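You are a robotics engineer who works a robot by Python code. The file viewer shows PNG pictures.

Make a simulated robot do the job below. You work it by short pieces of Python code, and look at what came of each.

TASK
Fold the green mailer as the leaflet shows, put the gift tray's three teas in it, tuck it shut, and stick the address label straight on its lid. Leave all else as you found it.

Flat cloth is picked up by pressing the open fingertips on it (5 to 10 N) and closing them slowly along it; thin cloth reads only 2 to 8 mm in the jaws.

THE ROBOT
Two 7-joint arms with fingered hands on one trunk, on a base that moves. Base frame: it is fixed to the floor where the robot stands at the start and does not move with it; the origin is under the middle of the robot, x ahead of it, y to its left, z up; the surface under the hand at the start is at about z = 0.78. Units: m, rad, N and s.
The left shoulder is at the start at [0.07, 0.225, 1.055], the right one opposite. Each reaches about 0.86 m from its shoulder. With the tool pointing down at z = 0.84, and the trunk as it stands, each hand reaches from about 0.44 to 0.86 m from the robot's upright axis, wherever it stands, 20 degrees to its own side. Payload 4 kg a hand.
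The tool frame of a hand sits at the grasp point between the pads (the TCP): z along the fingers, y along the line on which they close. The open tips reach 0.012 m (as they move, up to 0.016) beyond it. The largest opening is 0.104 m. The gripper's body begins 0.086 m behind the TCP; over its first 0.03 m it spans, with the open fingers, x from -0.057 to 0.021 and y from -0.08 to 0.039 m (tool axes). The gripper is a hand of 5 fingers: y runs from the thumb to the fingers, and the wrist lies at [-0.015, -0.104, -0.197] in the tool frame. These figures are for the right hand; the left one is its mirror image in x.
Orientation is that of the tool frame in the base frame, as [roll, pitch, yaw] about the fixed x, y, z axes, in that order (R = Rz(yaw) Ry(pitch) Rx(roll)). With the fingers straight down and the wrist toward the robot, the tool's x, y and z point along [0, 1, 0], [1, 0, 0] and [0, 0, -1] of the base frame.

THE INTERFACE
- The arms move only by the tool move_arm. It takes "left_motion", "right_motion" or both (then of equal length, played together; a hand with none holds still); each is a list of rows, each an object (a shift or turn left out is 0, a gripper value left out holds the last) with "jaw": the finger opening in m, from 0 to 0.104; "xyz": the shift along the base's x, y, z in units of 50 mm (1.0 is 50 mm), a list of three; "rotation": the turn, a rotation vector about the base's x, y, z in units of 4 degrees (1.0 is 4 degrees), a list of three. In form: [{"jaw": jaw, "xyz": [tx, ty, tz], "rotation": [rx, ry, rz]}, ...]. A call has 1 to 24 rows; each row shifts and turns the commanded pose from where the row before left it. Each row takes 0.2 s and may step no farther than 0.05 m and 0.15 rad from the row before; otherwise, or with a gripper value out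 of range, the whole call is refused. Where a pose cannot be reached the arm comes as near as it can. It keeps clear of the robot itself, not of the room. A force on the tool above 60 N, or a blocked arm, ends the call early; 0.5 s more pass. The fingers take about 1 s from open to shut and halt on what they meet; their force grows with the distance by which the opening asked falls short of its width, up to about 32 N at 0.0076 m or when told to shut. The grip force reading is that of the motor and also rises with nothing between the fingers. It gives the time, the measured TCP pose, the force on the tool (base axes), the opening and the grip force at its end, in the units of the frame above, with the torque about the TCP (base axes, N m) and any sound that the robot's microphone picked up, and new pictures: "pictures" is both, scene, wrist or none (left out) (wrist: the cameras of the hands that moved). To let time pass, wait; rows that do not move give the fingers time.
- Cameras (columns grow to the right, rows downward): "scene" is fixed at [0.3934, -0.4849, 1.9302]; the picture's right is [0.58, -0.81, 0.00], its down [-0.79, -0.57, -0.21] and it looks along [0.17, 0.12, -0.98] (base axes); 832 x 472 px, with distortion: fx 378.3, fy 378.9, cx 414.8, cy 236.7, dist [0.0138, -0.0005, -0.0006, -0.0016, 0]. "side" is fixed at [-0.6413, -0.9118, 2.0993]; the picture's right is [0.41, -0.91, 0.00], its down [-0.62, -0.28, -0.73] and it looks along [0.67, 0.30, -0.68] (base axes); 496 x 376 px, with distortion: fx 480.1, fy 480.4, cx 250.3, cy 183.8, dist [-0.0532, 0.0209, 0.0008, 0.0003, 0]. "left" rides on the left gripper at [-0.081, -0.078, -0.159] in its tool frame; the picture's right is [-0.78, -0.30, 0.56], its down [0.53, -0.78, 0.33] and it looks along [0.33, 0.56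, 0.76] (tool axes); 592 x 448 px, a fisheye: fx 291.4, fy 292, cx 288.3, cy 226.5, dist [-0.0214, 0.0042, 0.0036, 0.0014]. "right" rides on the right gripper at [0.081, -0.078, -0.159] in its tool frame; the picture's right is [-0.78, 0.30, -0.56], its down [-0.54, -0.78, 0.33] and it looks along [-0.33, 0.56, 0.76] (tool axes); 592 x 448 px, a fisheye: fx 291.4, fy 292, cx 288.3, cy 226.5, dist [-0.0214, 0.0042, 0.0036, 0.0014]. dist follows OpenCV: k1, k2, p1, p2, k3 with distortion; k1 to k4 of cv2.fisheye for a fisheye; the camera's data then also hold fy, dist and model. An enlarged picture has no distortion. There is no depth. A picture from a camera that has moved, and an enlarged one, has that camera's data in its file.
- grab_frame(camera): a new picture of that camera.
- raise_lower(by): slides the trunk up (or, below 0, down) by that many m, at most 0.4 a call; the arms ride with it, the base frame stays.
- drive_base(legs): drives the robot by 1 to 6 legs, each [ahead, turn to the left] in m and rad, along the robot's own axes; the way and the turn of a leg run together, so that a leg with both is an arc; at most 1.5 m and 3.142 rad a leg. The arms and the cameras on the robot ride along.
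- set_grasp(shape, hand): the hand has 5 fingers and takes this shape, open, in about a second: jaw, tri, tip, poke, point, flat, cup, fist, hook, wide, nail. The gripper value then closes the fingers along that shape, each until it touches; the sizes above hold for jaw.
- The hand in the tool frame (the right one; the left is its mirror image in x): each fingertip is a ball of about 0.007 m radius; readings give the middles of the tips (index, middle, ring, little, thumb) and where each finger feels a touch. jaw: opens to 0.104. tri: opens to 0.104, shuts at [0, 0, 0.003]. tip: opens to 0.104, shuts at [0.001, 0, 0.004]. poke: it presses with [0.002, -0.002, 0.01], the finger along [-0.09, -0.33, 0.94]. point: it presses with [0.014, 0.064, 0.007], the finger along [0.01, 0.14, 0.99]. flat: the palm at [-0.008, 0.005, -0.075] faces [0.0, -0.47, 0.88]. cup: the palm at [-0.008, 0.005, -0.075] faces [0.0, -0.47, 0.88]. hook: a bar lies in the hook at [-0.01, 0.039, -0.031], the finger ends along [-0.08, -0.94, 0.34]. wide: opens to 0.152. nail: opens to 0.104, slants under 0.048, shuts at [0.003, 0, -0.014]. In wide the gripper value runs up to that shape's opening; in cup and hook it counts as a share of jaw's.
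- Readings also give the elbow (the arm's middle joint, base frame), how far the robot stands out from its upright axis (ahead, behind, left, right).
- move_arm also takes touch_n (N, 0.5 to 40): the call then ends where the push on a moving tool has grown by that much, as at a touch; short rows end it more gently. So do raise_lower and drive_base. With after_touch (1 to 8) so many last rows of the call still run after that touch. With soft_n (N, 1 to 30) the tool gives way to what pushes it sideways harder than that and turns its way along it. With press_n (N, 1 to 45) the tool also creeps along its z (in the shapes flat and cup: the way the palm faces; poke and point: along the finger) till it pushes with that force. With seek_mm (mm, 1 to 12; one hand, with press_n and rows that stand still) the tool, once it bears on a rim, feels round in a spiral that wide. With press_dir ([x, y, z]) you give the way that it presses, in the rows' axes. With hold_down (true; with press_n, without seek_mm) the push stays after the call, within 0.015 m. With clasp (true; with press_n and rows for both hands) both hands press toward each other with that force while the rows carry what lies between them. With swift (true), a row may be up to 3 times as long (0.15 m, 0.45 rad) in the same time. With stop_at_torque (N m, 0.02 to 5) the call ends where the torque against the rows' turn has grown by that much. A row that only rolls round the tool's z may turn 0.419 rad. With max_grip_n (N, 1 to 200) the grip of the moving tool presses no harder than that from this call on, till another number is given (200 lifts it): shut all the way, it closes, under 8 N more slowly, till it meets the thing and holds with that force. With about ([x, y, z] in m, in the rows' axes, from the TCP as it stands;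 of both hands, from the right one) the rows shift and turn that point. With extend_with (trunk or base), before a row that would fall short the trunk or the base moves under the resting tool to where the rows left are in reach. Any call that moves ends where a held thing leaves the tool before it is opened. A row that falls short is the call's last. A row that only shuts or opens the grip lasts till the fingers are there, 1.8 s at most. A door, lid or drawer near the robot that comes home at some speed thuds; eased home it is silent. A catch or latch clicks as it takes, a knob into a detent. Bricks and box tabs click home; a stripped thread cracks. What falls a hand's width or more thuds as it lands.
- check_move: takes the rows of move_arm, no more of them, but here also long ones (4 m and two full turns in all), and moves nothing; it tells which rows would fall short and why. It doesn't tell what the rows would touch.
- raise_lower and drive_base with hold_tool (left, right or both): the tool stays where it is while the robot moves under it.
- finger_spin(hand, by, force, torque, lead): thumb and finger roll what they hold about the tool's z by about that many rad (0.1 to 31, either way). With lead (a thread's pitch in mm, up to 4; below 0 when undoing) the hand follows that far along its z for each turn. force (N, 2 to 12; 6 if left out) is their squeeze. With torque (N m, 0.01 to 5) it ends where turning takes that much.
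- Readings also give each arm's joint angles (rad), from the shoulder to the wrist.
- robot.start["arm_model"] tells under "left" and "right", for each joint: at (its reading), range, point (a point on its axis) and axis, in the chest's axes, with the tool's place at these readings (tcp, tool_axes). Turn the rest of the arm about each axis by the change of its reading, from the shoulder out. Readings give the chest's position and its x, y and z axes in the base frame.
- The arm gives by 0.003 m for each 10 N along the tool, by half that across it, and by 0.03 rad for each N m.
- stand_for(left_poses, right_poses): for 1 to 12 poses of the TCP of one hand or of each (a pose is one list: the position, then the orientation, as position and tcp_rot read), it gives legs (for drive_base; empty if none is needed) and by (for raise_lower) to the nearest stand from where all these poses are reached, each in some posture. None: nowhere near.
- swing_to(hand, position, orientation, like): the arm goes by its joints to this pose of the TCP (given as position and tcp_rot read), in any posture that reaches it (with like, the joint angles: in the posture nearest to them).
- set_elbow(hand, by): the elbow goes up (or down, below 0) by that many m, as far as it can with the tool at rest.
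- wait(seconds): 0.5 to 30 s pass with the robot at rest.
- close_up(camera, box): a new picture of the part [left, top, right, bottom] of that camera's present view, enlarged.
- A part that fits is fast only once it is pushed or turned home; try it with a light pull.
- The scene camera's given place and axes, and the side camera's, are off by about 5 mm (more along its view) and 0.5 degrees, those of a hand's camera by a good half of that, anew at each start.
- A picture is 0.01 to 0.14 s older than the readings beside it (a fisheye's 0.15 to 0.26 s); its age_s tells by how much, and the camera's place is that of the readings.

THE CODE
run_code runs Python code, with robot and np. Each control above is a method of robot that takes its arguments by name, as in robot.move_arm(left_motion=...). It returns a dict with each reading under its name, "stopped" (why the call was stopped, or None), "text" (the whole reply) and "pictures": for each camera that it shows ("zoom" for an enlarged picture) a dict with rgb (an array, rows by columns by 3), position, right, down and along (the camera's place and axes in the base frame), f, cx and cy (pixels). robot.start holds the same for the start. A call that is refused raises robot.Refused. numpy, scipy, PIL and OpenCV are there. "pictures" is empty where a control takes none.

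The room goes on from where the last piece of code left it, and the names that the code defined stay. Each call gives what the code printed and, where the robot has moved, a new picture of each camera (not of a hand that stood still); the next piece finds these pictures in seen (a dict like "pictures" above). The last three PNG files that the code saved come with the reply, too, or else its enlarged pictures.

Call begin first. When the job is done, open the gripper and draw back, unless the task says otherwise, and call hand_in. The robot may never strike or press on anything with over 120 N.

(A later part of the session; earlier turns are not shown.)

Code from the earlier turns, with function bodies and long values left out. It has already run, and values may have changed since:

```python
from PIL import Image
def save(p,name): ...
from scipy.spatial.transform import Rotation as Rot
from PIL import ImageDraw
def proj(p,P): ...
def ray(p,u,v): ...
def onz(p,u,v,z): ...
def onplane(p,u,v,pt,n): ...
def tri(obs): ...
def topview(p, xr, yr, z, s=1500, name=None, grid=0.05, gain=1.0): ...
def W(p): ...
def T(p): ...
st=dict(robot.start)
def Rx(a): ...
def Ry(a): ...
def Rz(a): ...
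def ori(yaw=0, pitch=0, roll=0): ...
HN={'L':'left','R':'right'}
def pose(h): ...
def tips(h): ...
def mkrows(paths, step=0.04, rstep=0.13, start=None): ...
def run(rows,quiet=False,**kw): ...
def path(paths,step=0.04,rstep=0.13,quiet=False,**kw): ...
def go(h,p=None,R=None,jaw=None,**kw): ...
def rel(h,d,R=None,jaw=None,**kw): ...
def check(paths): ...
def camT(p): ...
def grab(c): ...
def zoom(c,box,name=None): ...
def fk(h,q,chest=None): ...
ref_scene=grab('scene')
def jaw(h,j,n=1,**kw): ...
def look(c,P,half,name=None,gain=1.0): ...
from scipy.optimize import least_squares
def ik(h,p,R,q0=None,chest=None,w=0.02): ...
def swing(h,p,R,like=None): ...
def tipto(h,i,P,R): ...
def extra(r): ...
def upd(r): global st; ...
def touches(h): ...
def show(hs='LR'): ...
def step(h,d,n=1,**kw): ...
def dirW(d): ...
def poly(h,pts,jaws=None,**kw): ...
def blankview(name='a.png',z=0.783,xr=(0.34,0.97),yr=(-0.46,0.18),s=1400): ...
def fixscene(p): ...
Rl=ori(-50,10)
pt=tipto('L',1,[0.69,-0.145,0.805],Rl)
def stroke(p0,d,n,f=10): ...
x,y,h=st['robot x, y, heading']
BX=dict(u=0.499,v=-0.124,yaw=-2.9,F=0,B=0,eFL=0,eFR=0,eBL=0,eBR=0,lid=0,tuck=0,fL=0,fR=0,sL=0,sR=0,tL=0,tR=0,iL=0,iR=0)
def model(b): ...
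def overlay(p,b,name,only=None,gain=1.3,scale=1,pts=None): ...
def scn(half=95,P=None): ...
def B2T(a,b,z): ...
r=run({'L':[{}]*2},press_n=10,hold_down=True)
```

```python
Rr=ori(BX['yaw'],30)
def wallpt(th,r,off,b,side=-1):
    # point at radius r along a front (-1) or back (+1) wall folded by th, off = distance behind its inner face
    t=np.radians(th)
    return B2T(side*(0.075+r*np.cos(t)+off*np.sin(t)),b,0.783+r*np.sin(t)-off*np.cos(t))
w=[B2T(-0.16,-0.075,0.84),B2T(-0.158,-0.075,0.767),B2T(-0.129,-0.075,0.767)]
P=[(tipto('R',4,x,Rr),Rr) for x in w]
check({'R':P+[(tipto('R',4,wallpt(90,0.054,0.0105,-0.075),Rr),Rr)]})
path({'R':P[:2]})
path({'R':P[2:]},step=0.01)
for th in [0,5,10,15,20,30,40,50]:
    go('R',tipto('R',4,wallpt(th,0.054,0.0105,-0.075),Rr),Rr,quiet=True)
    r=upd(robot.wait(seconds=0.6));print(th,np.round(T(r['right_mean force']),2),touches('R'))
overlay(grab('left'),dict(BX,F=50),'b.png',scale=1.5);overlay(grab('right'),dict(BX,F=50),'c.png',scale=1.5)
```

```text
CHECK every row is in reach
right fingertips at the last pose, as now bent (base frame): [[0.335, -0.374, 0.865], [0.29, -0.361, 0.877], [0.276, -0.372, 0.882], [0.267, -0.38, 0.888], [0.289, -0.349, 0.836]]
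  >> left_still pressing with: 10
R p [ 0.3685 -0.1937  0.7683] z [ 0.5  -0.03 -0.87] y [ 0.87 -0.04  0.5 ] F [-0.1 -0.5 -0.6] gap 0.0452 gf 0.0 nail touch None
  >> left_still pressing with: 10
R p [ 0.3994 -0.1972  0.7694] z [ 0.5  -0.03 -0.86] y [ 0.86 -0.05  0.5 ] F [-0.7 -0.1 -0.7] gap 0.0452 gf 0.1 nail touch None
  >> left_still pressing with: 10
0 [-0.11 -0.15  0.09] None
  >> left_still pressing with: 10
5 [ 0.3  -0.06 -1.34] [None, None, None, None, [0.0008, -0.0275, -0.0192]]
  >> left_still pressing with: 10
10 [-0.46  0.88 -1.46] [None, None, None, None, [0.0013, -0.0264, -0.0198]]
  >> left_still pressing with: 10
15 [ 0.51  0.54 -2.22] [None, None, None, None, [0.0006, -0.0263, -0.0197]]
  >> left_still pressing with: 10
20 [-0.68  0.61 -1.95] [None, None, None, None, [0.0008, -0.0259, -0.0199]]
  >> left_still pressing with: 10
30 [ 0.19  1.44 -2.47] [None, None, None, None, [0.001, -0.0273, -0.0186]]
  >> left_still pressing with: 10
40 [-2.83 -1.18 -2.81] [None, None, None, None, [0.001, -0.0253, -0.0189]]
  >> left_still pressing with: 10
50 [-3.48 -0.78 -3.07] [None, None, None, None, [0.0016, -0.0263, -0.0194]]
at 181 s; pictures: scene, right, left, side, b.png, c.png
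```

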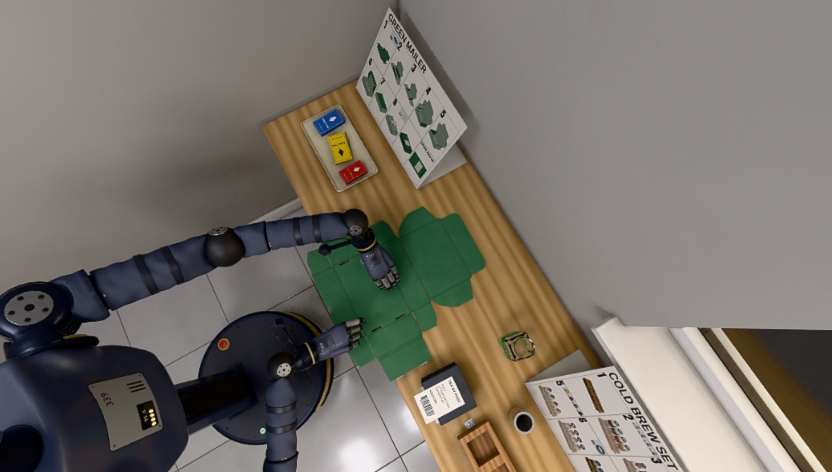

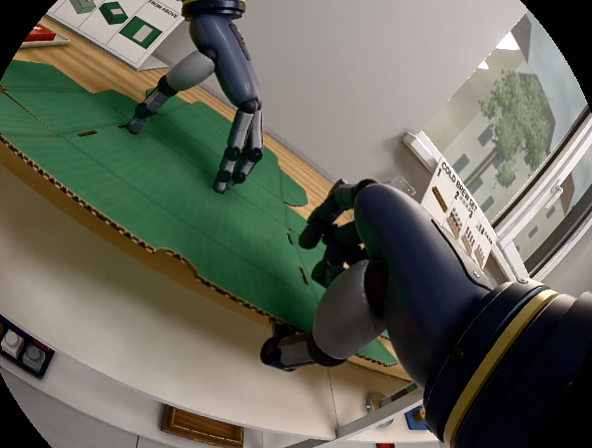

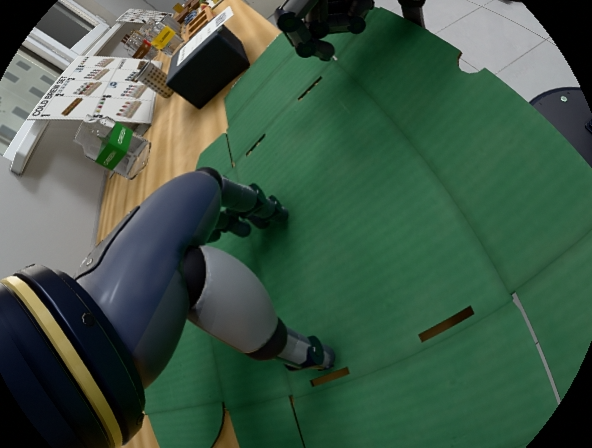

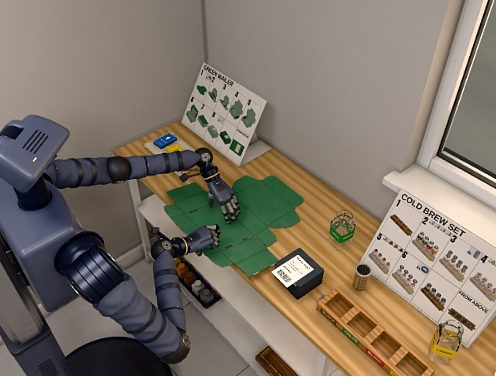

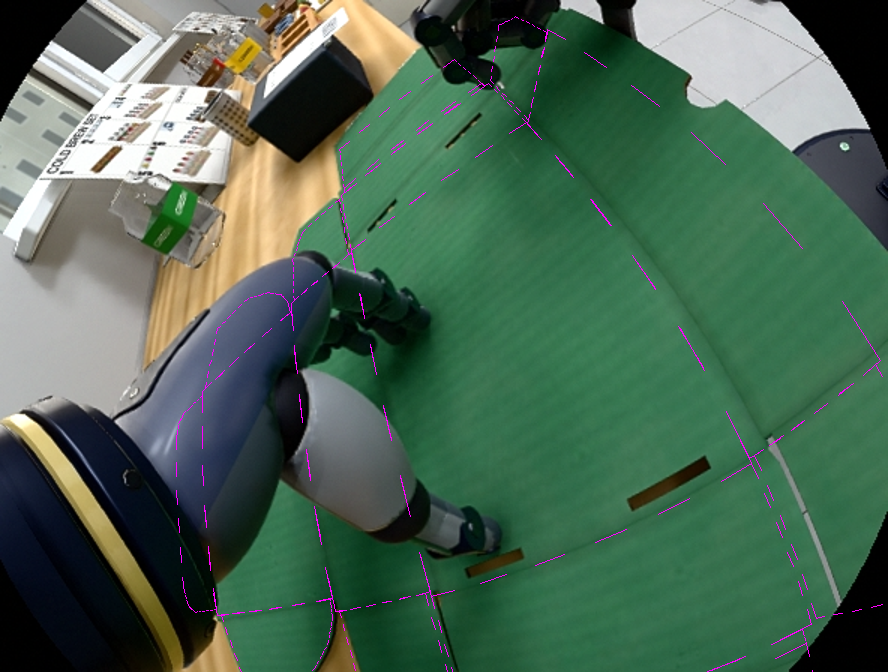

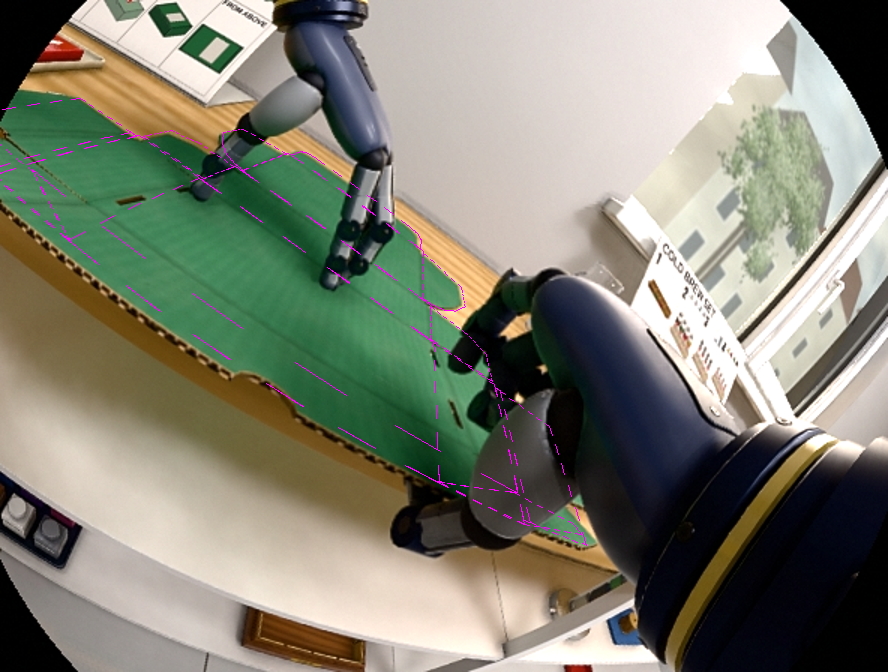

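```python
path({'R':[(tipto('R',4,wallpt(th,0.054,0.0105,-0.075),Rr),Rr) for th in [35,20,5,-8]]})
overlay(grab('right'),dict(BX,F=0),'a.png',scale=1.5)
rel('L',[0,0,0.012],quiet=True)
go('L',B2T(-0.01,0.04,0.806),ori(-90,0),0.1,quiet=True)
rel('L',[0,0,-0.025],step=0.004,touch_n=2,quiet=True)
r=run({'L':[{}]*3},press_n=16,hold_down=True)
for th in [10,20,30,40,50]:
    go('R',tipto('R',4,wallpt(th,0.054,0.0105,-0.075),Rr),Rr,quiet=True)
    r=upd(robot.wait(seconds=0.6));print(th,np.round(T(r['right_mean force']),2),touches('R'))
overlay(grab('left'),dict(BX,F=50),'b.png',scale=1.5);overlay(grab('right'),dict(BX,F=50),'c.png',scale=1.5)
```

```text
>> left_still pressing with: 10
R p [ 0.4058 -0.1934  0.7653] z [ 0.5  -0.03 -0.87] y [ 0.87 -0.05  0.5 ] F [-0.2 -0.2 -1.3] gap 0.045 gf 0.3 nail touch [None, None, None, None, [-0.004, -0.0398, -0.0382]]
  >> stopped in row 5 (left hand): the force on the tool changed by as much as was asked; the commanded pose now lies on the row's line, as far along as the tool got
  >> left_still pressing with: 16
L p [ 0.493  -0.0841  0.7924] z [ 0.01 -0.02 -1.  ] y [ 0.01 -1.    0.02] F [-1.4  2.9 15.4] gap 0.0946 gf 0.1 jaw touch [None, [0.0094, 0.0596, 0.0108], None, None, [0.0003, -0.0578, 0.0091]]
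  >> left_still pressing with: 16
10 [ 0.46  0.05 -2.18] [None, None, None, None, [0.001, -0.0261, -0.0202]]
  >> left_still pressing with: 16
20 [ 0.71 -1.1  -4.96] [None, None, None, None, [0.001, -0.0261, -0.0179]]
  >> left_still pressing with: 16
30 [-0.29 -1.49 -4.98] [None, None, None, None, [0.0002, -0.0254, -0.018]]
  >> left_still pressing with: 16
40 [-1.07 -1.   -5.01] [None, None, None, None, [0.0017, -0.0253, -0.0166]]
  >> left_still pressing with: 16
50 [-1.83 -0.95 -4.84] [None, None, None, None, [0.001, -0.0251, -0.0169]]
at 197 s; pictures: scene, left, side, a.png, b.png, c.png
```

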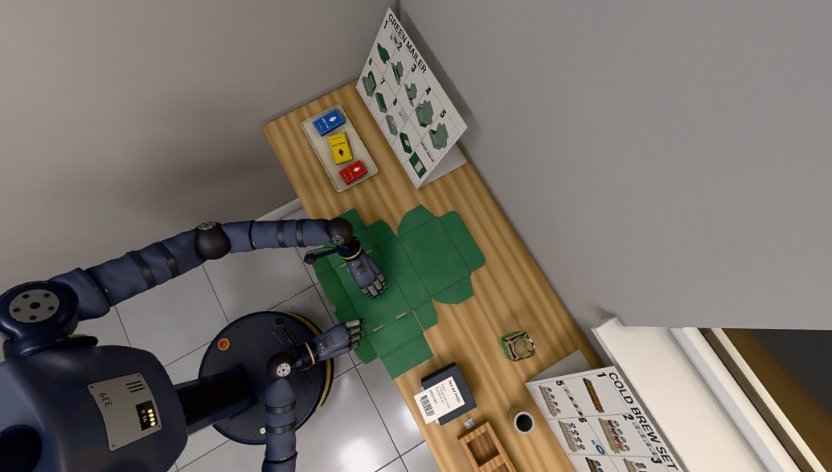

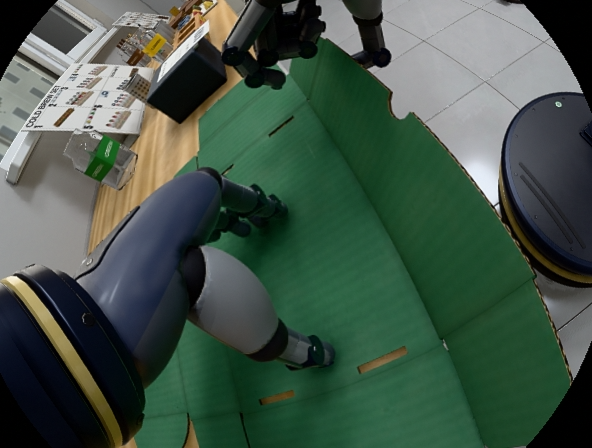

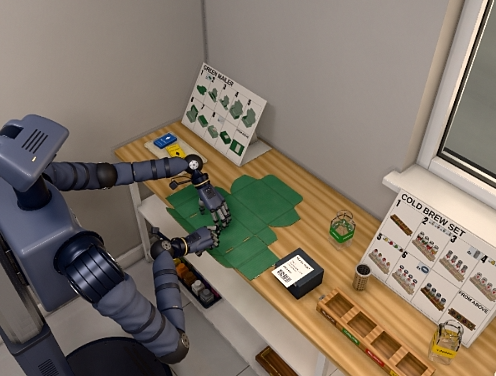

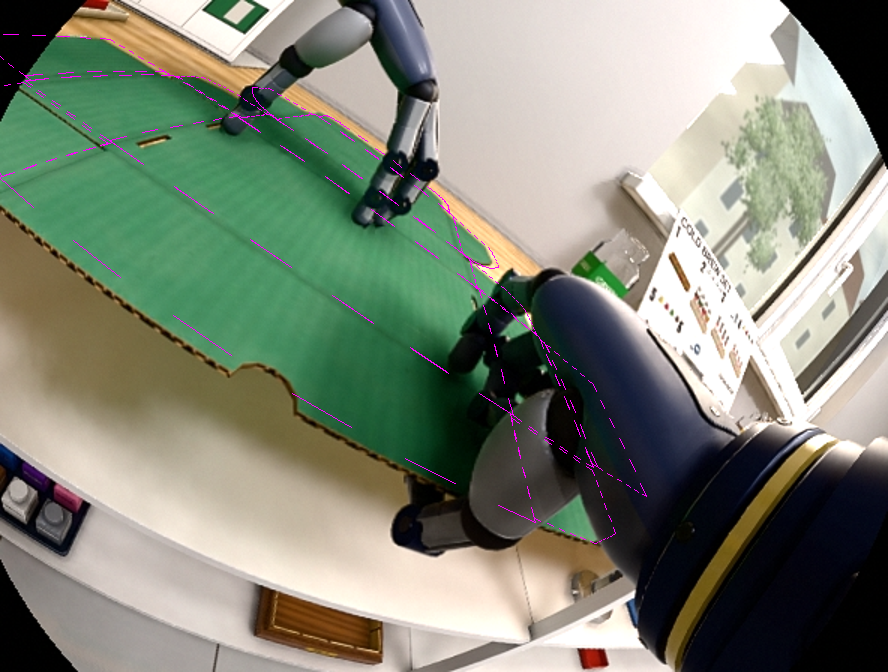

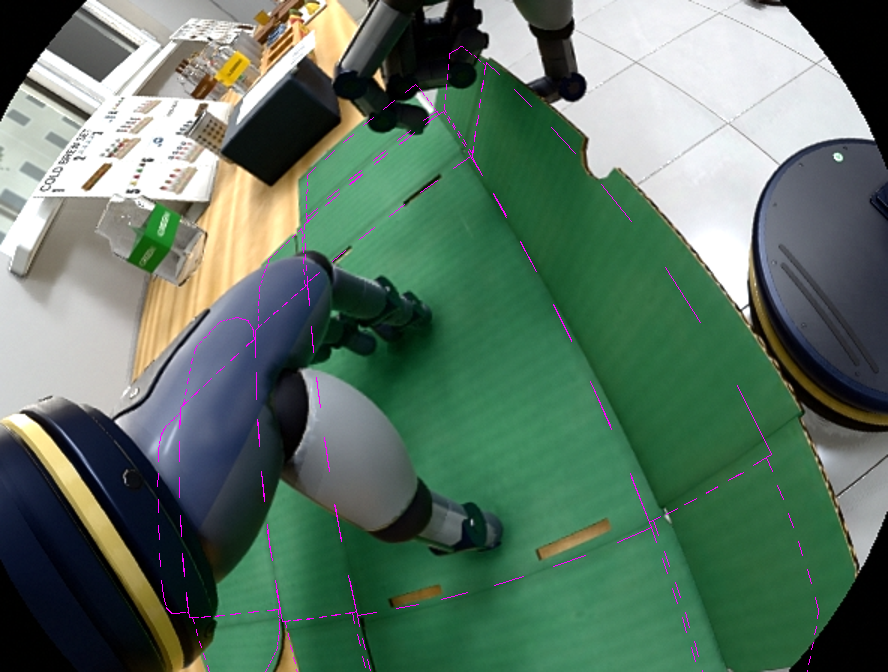

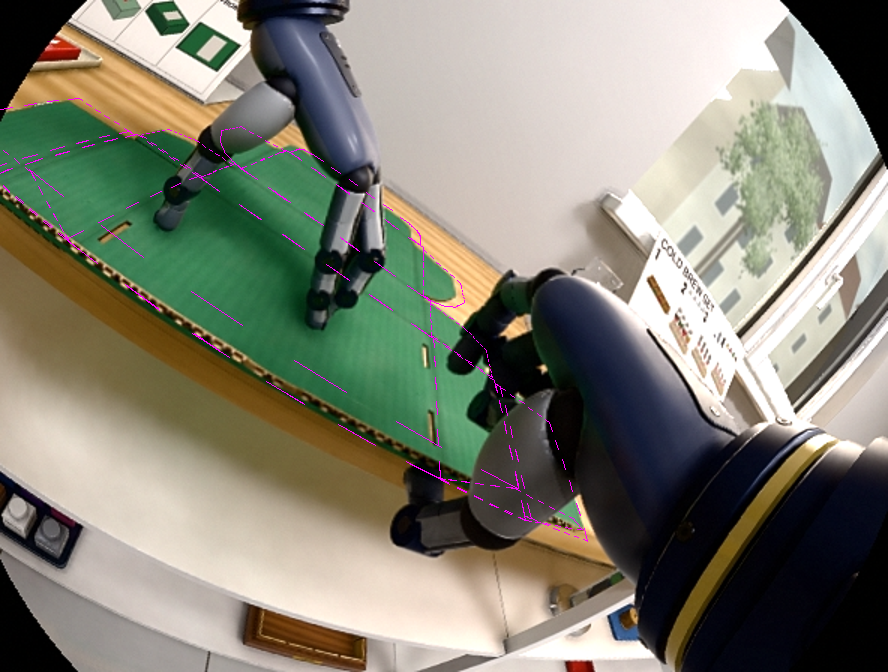

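```python
for th in [62,75,88,100]:
    go('R',tipto('R',4,wallpt(th,0.054,0.0105,-0.075),Rr),Rr,quiet=True)
    r=upd(robot.wait(seconds=0.6));print(th,np.round(T(r['right_mean force']),2),touches('R'))
pl1=grab('left')
overlay(pl1,dict(BX,F=100),'a.png',scale=1.5,only=['base','F','eFL','eFR'])
step('R',[-0.035,0,0],n=3)
upd(robot.wait(seconds=1))
pl2=grab('left')
overlay(pl2,dict(BX,F=80),'b.png',scale=1.5,only=['base','F','eFL','eFR'])
s2=scn(110,[0.47,-0.13,0.8]);overlay(s2,dict(BX,F=80),'c.png',only=['base','F','eFL','eFR'])
```

```text
>> left_still pressing with: 16
62 [-2.58 -0.78 -4.44] [None, None, None, None, [0.0006, -0.0244, -0.0151]]
  >> left_still pressing with: 16
75 [-2.56  0.33 -2.95] [None, None, None, None, [0.0003, -0.0247, -0.0114]]
  >> left_still pressing with: 16
88 [-4.46  1.52 -0.65] [None, None, None, None, [-0.002, -0.0248, -0.007]]
  >> left_still pressing with: 16
100 [-4.33  0.12 -1.04] [None, None, None, None, [-0.0029, -0.0255, -0.0067]]
  >> left_still pressing with: 16
R p [ 0.4189 -0.1972  0.8402] z [ 0.49 -0.03 -0.87] y [ 0.87 -0.05  0.5 ] F [0.1 0.3 0.6] gap 0.0443 gf 0.2 nail touch None
at 209 s; pictures: scene, right, side, a.png, b.png, c.png
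```

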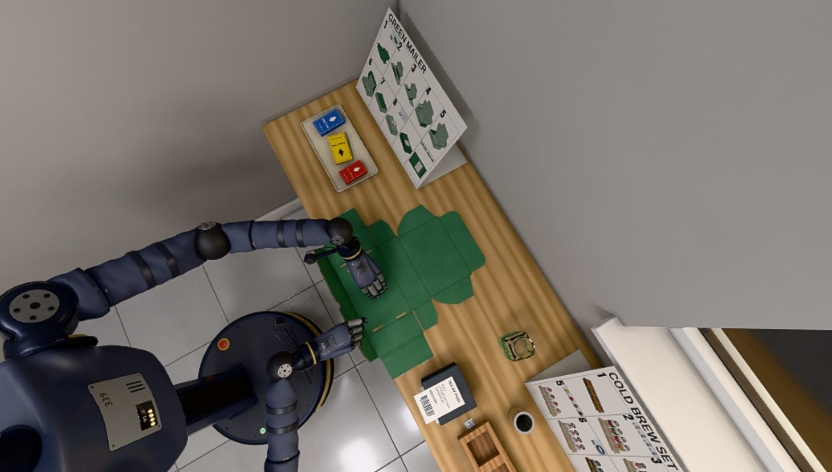

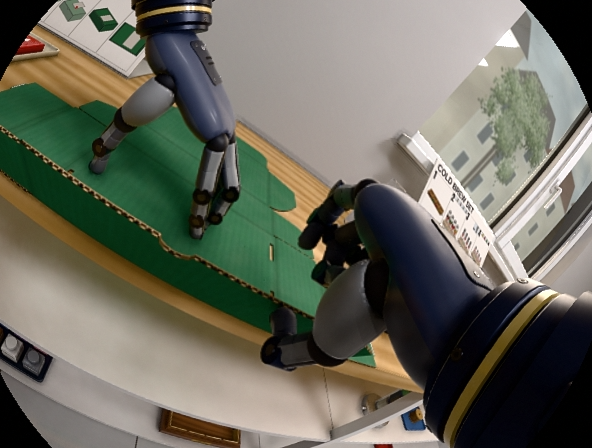

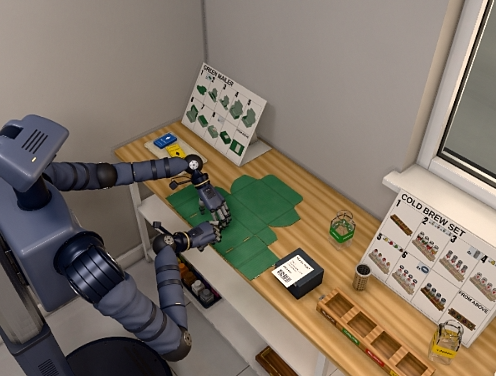

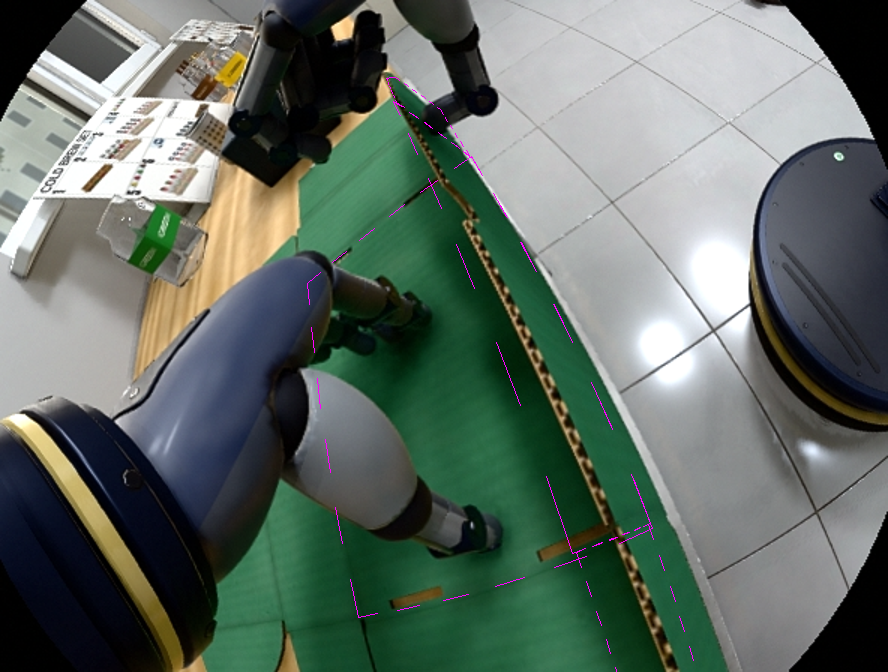

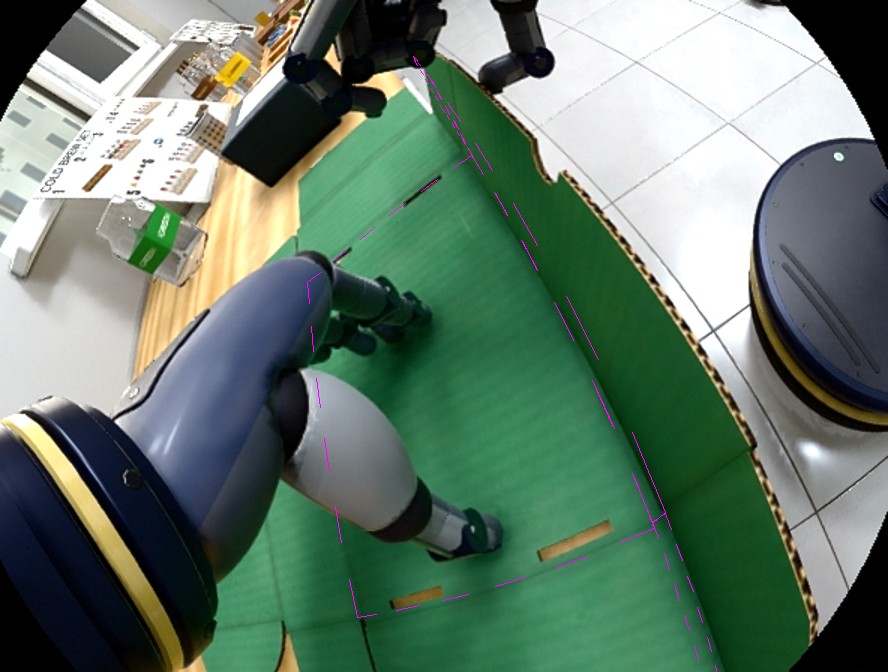

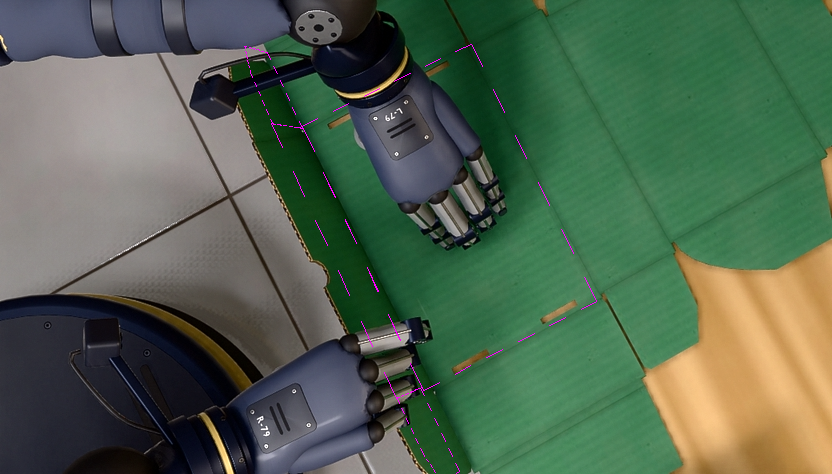

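```python
_model0=model
def model(b):
    P=_model0(b);Rb=Rz(b['yaw']);o=np.array([b['u'],b['v'],0.783])
    for nm,sa,sb in(('slFL',-1,1),('slFR',-1,-1),('slBL',1,1),('slBR',1,-1)):
        P[nm]=np.array([o+Rb@np.array([sa*a,sb*c,0]) for a,c in[(.024,.107),(.0545,.107),(.0545,.112),(.024,.112)]])
    return P
def fit(b,keys,obs,verbose=True):
    # obs: (cam,panel,idx,u,v): idx int = vertex, (i,j) = somewhere on that edge, 'c' = centre
    def res(x):
        bb=dict(b)
        for k,v in zip(keys,x): bb[k]=b[k]+v*(0.001 if k in 'uv' else 1)
        M=model(bb);r=[]
        for p,k,i,u,v in obs:
            d=ray(p,u,v)
            if isinstance(i,tuple):
                a,c=M[k][i[0]],M[k][i[1]];n=np.cross(d,c-a);n/=np.linalg.norm(n);r.append(n@(a-p['position'])*1000)
            else:
                X=M[k].mean(0) if i=='c' else M[k][i]
                e=X-p['position'];r+=list((e-(e@d)*d)*1000)
        return np.concatenate([r,1e-3*x])
    s=least_squares(res,np.zeros(len(keys)));bb=dict(b)
    for k,v in zip(keys,s.x): bb[k]=float(b[k]+v*(0.001 if k in 'uv' else 1))
    if verbose:print({k:round(bb[k],4 if k in 'uv' else 1) for k in keys},'res',np.round(s.fun[:-len(keys)],1))
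    return bb
def S(p,k,i,u,v,s=1.5): return (p,k,i,(u+.5)/s-.5,(v+.5)/s-.5)
b1=fit(BX,['u','v','yaw'],[S(pl2,'slFL','c',574,540),S(pl2,'slBL','c',415,597),S(pl2,'slFR','c',423,190),(s2,'slFR','c',471,361),(s2,'slBR','c',559,311),(s2,'slBL','c',437,69)])
fit(dict(b1,F=90),['F'],[S(pl1,'F',1,612,530),S(pl1,'F',(1,2),465,225)])
b2=fit(dict(b1,F=70),['F'],[S(pl2,'F',1,750,448),S(pl2,'F',(1,2),560,178),(s2,'F',(1,2),312,258)])
```

```text
{'u': 0.5006, 'v': -0.1252, 'yaw': -0.9} res [ 2.9 -0.2  0.9  1.2 -0.7  1.   2.3  1.5 -1.4 -1.2 -0.3  0.2 -0.7 -1.2
  0.1 -4.4  0.9  0.4]
{'F': 93.1} res [ 0.7 -2.   0.2  0.7]
{'F': 62.3} res [ 2.5 -0.8 -0.3 -0.4  3. ]
at 209 s; pictures: none, as the robot has not moved
```

```python
BX=b2
rel('L',[0,0,0.012],quiet=True)
go('L',B2T(0.005,0.04,0.806),ori(-90,0),0.1,quiet=True)
rel('L',[0,0,-0.025],step=0.004,touch_n=2,quiet=True)
r=run({'L':[{}]*3},press_n=14,hold_down=True,quiet=True)
Rr=ori(BX['yaw'],20)
go('R',tipto('R',4,wallpt(55,0.054,0.0105,-0.075),Rr),Rr,quiet=True)
path({'R':[(tipto('R',4,wallpt(th,0.054,0.0105,-0.075),Rr),Rr) for th in [68,80,92,104,114,122,127]]})
pl1=grab('left')
overlay(pl1,dict(BX,F=120),'a.png',scale=1.5,only=['base','F','eFL','eFR'])
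path({'R':[(tipto('R',4,wallpt(th,0.054,0.0105,-0.075),Rr),Rr) for th in [114,100,85,70]]})
upd(robot.wait(seconds=1))
pl2=grab('left')
overlay(pl2,dict(BX,F=90),'b.png',scale=1.5,only=['base','F','eFL','eFR','slFL','slBL','slFR'])
s2=scn(110,[0.47,-0.13,0.8]);overlay(s2,dict(BX,F=90),'c.png',only=['base','F','eFL','eFR'])
```

```text
>> stopped in row 4 (left hand): the force on the tool changed by as much as was asked; the commanded pose now lies on the row's line, as far along as the tool got
  >> left_still pressing with: 14
  >> left_still pressing with: 14
  >> left_still pressing with: 14
R p [ 0.4816 -0.2006  0.8272] z [ 0.33 -0.   -0.94] y [ 0.94 -0.01  0.33] F [-5.3  0.6  0. ] gap 0.0448 gf 0.1 nail touch [None, None, None, None, [-0.0019, -0.0261, -0.0065]]
  >> left_still pressing with: 14
R p [ 0.4311 -0.2007  0.8265] z [ 0.34 -0.01 -0.94] y [ 0.94 -0.02  0.34] F [ 0.6 -0.5  0.6] gap 0.044 gf 0.1 nail touch None
at 223 s; pictures: scene, right, left, side, a.png, b.png, c.png
```

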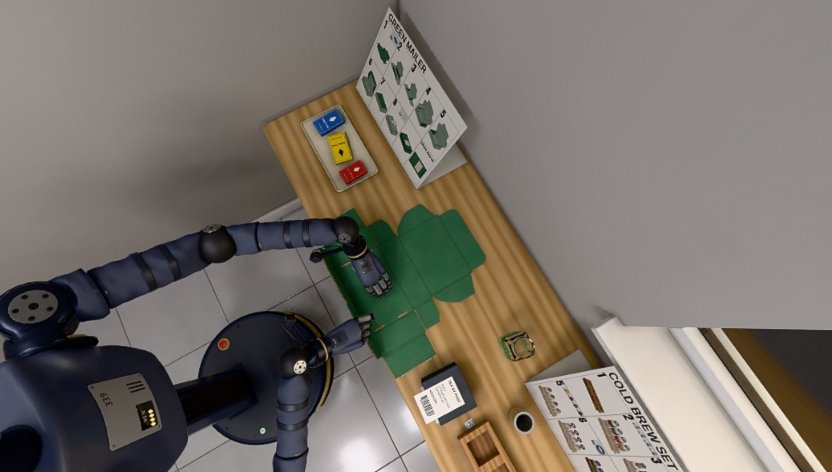

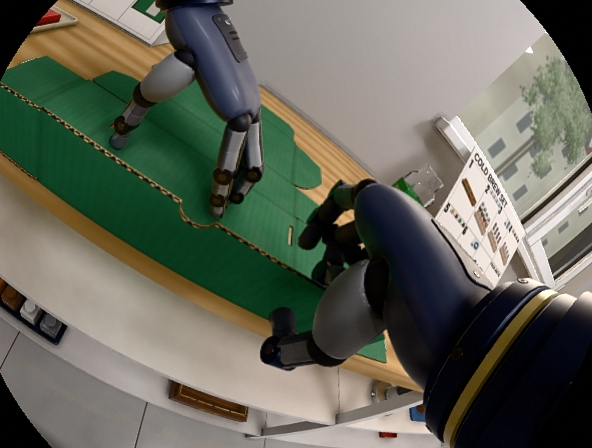

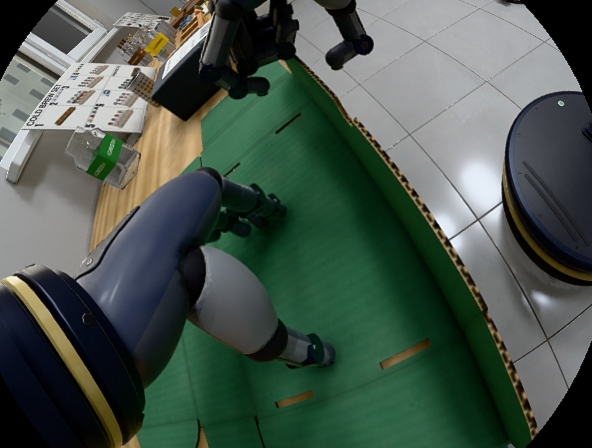

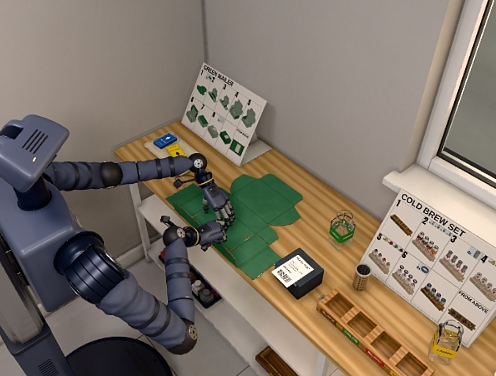

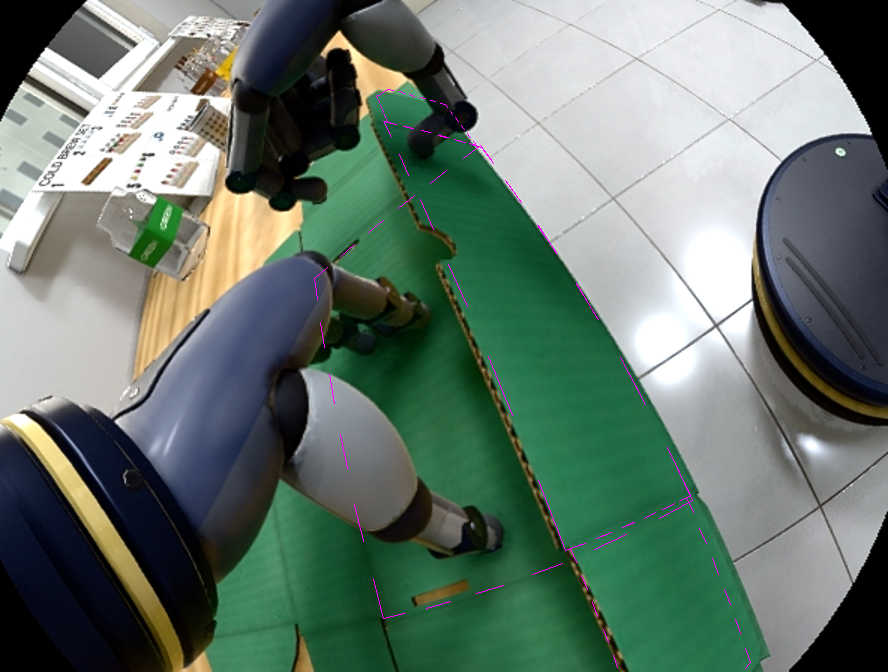

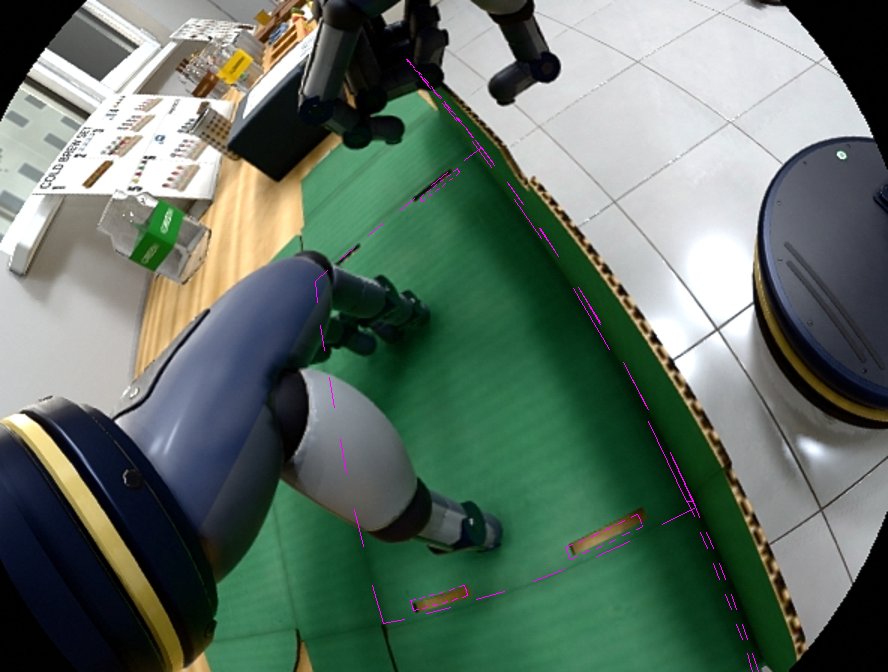

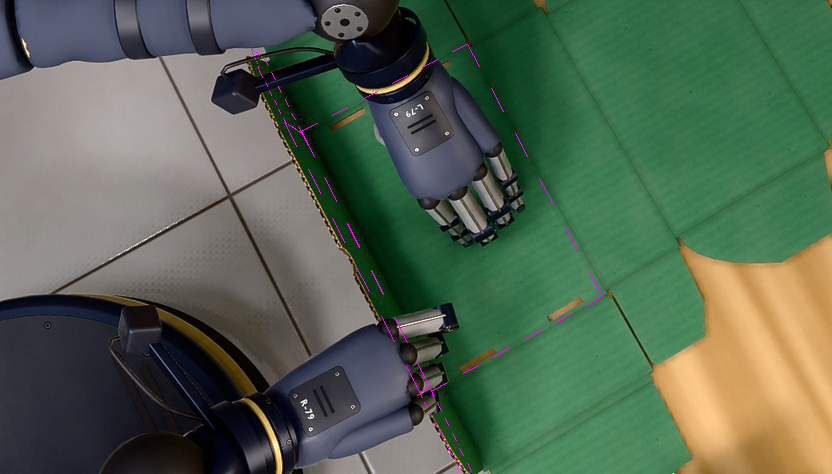

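```python
b1=fit(BX,['u','v','yaw'],[S(pl2,'slFL','c',607,532),S(pl2,'slBL','c',440,598),S(pl2,'slFR','c',432,186),(s2,'slFR','c',479,360),(s2,'slBR','c',566,309),(s2,'slFL','c',349,120)])
fit(dict(b1,F=120),['F'],[S(pl1,'F',1,558,552),S(pl1,'F',(1,2),436,267)])
b2=fit(dict(b1,F=80),['F'],[S(pl2,'F',1,722,468),S(pl2,'F',(1,2),530,182),(s2,'F',(1,2),344,248)])
BX=b2
```

```text
{'u': 0.5034, 'v': -0.1268, 'yaw': 0.8} res [ 1.5 -1.2  0.4  0.4 -0.2  0.3  1.4  0.8 -0.7 -1.  -0.6  0.2 -0.3 -0.2
  0.1 -2.1  1.4  0.6]
{'F': 123.3} res [ 0.  -2.1  0.1 -0.1]
{'F': 82.9} res [ 1.4 -1.5 -0.  -1.8  3.3]
at 223 s; pictures: none, as the robot has not moved
```

```python
rel('R',[-0.01,0,0.07],quiet=True)
rel('L',[0,0,0.05],quiet=True)
upd(robot.set_grasp(shape='tip',hand='right'));upd(robot.set_grasp(shape='tip',hand='left'))
r=upd(robot.drive_base(legs=[[0.05,0]]));extra(r);show()
Rl=ori(-90,0,-20)
check({'L':[(B2T(0.105,0.04,0.815),Rl)]})
go('L',B2T(0.105,0.04,0.815),Rl,0.1)
rel('L',[0,0,-0.035],step=0.004,touch_n=2);print(np.round(tips('L'),4))
r=run({'L':[{}]*3},press_n=12,hold_down=True,press_dir=[0,0,-1])
Rr=ori(BX['yaw'],15)
pg=wallpt(BX['F'],0.050,0.0015,-0.06)
path({'R':[(pg+[0,0,0.06],Rr,0.04),(pg+[0,0,0.003],Rr,0.04)]})
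overlay(grab('right'),BX,'a.png',scale=1.5,only=['base','F','B','eFL','eFR'])
overlay(grab('left'),BX,'b.png',scale=1.5,only=['base','F','B','eFL','eFR'])
```

```text
>> left_still pressing with: 14
L p [ 0.5539 -0.0826  0.8342] z [-0.    0.01 -1.  ] y [ 0.01 -1.   -0.01] F [-0.4 -0.4 -0.7] gap 0.0929 gf 0.0 tip touch None
R p [ 0.4689 -0.1984  0.8971] z [ 0.34 -0.01 -0.94] y [ 0.94 -0.02  0.34] F [-0.1 -0.3  0.3] gap 0.097 gf 0.0 tip touch None
CHECK left hand would fall short: row 1 (row 1: the arm is stretched; short by 0.034 m and 0.209 rad; no clear posture reaches the last pose from here; it does with the base 0.1 m ahead and 0.0 to the left and the trunk moved by -0.15; with extend_with the robot looks for a place from which the rows are in reach)
left fingertips at the last pose, as now bent (base frame): [[0.49, -0.386, 0.812], [0.539, -0.341, 0.855], [0.557, -0.346, 0.857], [0.57, -0.351, 0.86], [0.54, -0.28, 0.812]]
  >> left hand out of reach, approached as far as the arm can: row 2 (row 2: the arm is stretched; short by 0.014 m and 0.087 rad)
L p [ 0.5763 -0.0838  0.8253] z [-0.14  0.   -0.99] y [ 0. -1. -0.] F [ 1.3  0.1 -0.6] gap 0.0976 gf 0.0 tip touch None
  >> left hand out of reach, approached as far as the arm can: row 4 (row 4: joint 4 at its end (1 is at the shoulder); short by 0.005 m and 0.0 rad)
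L p [ 0.576  -0.0824  0.8149] z [-0.14  0.   -0.99] y [ 0. -1. -0.] F [-0.1 -0.6  0.5] gap 0.0976 gf 0.1 tip touch None
[[ 0.5758 -0.1386  0.8121]
 [ 0.5909 -0.0787  0.8609]
 [ 0.6091 -0.0755  0.8657]
 [ 0.6213 -0.0743  0.8711]
 [ 0.5752 -0.0253  0.8132]]
  >> left_still pressing with: 12 | left hand out of reach, approached as far as the arm can: row 2 (row 2: the arm is stretched; short by 0.0 m and 0.0 rad)
L p [ 0.574  -0.0828  0.808 ] z [-0.15  0.01 -0.99] y [ 0.   -1.   -0.01] F [-1.1 -0.9  0.1] gap 0.0976 gf 0.0 tip touch None
  >> left_still pressing with: 12
R p [ 0.4201 -0.1879  0.8363] z [ 0.26  0.01 -0.97] y [0.97 0.01 0.26] F [ 0.3 -0.1  0.5] gap 0.04 gf 0.0 tip touch None
at 236 s; pictures: scene, right, left, side, a.png, b.png
```

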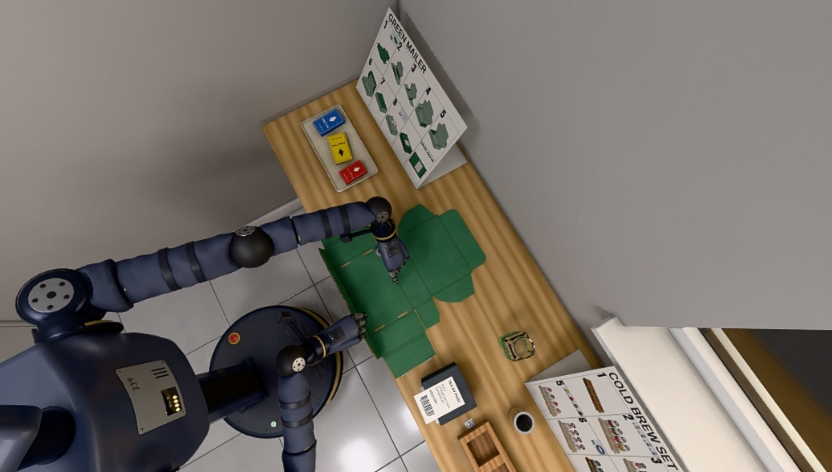

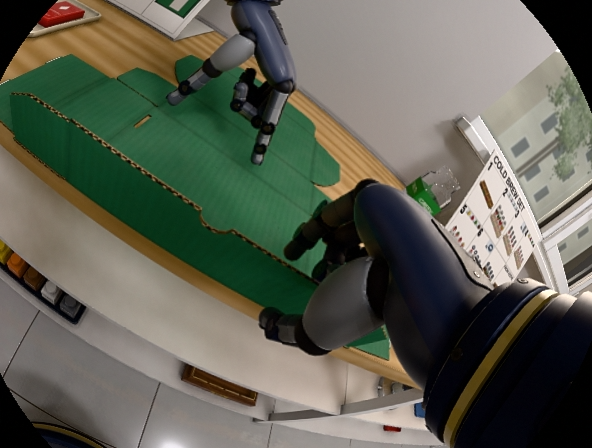

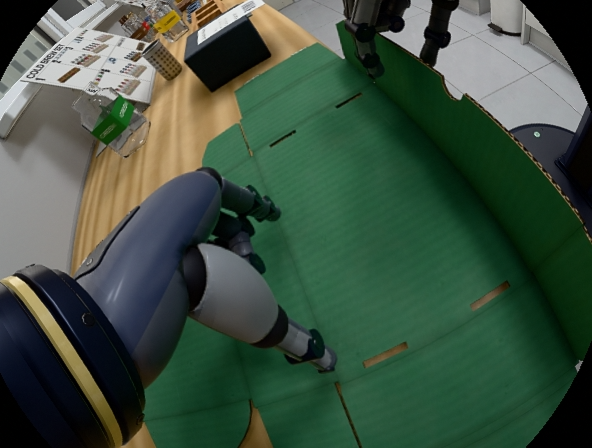

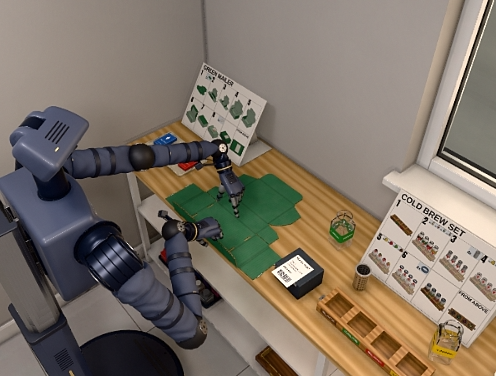

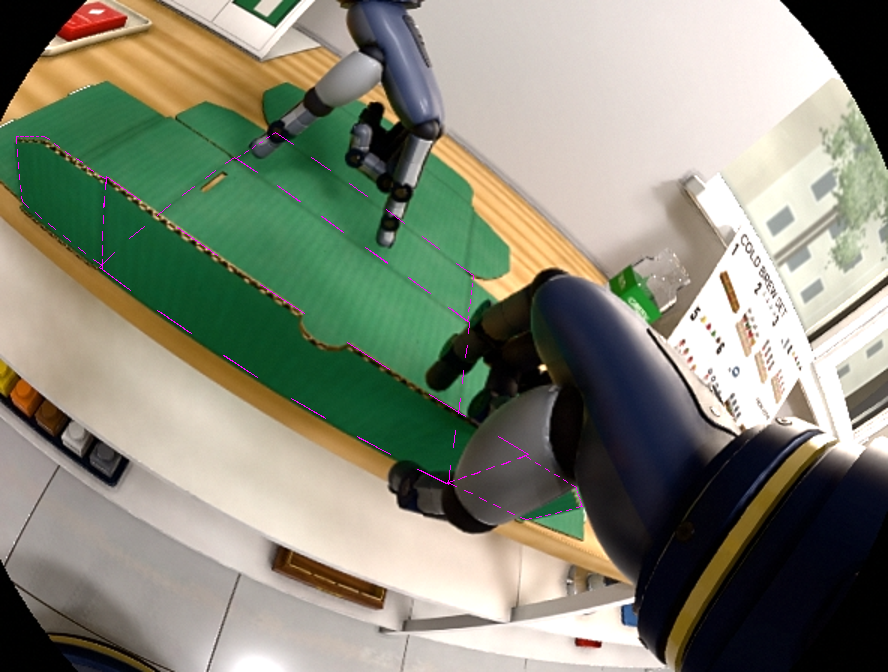

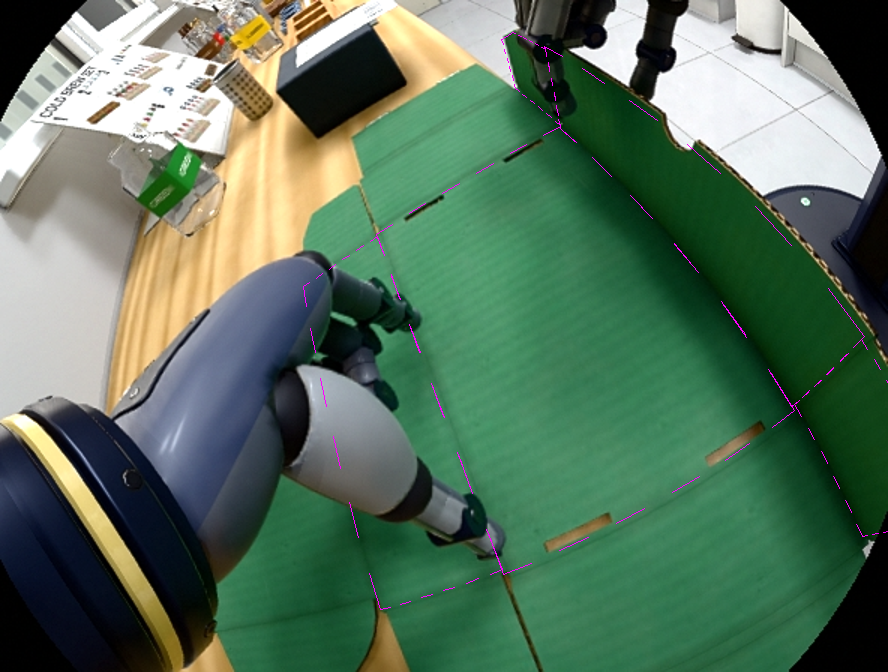

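```python
def safe(paths,**kw):
    rows=mkrows(paths,step=10,rstep=1.5)
    r=robot.check_move(**{HN[h]+'_motion':rows[h] for h in rows})
    if 'every row is in reach' not in r['text']:
        raise RuntimeError('reach: '+r['text'].split('\n')[0])
    return path(paths,**kw)
def sgo(h,p=None,R=None,jaw=None,**kw): return safe({h:[(p,R,jaw)]},**kw)
def base():
    x,y,h=st['robot x, y, heading'];print('robot',np.round(T([x,y,0])[:2],3),round(np.degrees(h)+25,1),'chest z',st['chest position'][2])
path({'L':[([0.52,-0.06,0.95],ori(-80,0))],'R':[([0.42,-0.22,0.97],ori(0,10))]})
r=upd(robot.raise_lower(by=-0.06));extra(r)
r=upd(robot.drive_base(legs=[[0.06,0]]));extra(r);show();base()
Rl=ori(-90,0,-15)
check({'L':[(B2T(0.105,0.04,0.815),Rl),(B2T(0.105,0.04,0.79),Rl)]})
def tilt(P,phi):
    h=B2T(0.075,0,0.7815);ax=Rz(BX['yaw'])[:,1]
    return h+Rot.from_rotvec(ax*np.radians(phi)).as_matrix()@(np.array(P)-h)
check({'R':[(pg+[0,0,0.05],ori(BX['yaw'],15)),(pg,ori(BX['yaw'],15))]+[(tilt(pg,f),ori(BX['yaw'],15-0.8*f)) for f in (15,30,50)]})
```

```text
L p [ 0.5213 -0.0605  0.9505] z [ 0.01  0.   -1.  ] y [ 0.18 -0.98  0.  ] F [-0.6 -0.7 -0.4] gap 0.0976 gf 0.0 tip touch None
R p [ 0.4189 -0.2213  0.9695] z [ 0.18 -0.   -0.98] y [0.98 0.   0.18] F [-0.3 -0.5 -0.1] gap 0.0401 gf 0.0 tip touch None
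L p [ 0.5805 -0.0588  0.8915] z [ 0.01 -0.   -1.  ] y [ 0.17 -0.98  0.  ] F [ 0.4 -0.1  0.1] gap 0.0976 gf 0.1 tip touch None
R p [ 0.4771 -0.219   0.912 ] z [ 0.18 -0.01 -0.98] y [0.98 0.   0.18] F [-0.5 -0.7 -0.5] gap 0.0401 gf 0.0 tip touch None
robot [ 0.005 -0.138] 0.8 chest z 1.1486
CHECK every row is in reach
left fingertips at the last pose, as now bent (base frame): [[0.491, -0.386, 0.786], [0.536, -0.341, 0.832], [0.553, -0.345, 0.835], [0.566, -0.35, 0.839], [0.539, -0.283, 0.787]]
CHECK every row is in reach
right fingertips at the last pose, as now bent (base frame): [[0.412, -0.397, 0.918], [0.402, -0.403, 0.977], [0.396, -0.418, 0.986], [0.393, -0.43, 0.992], [0.367, -0.377, 0.942]]
at 240 s; pictures: scene, right, left, side
```

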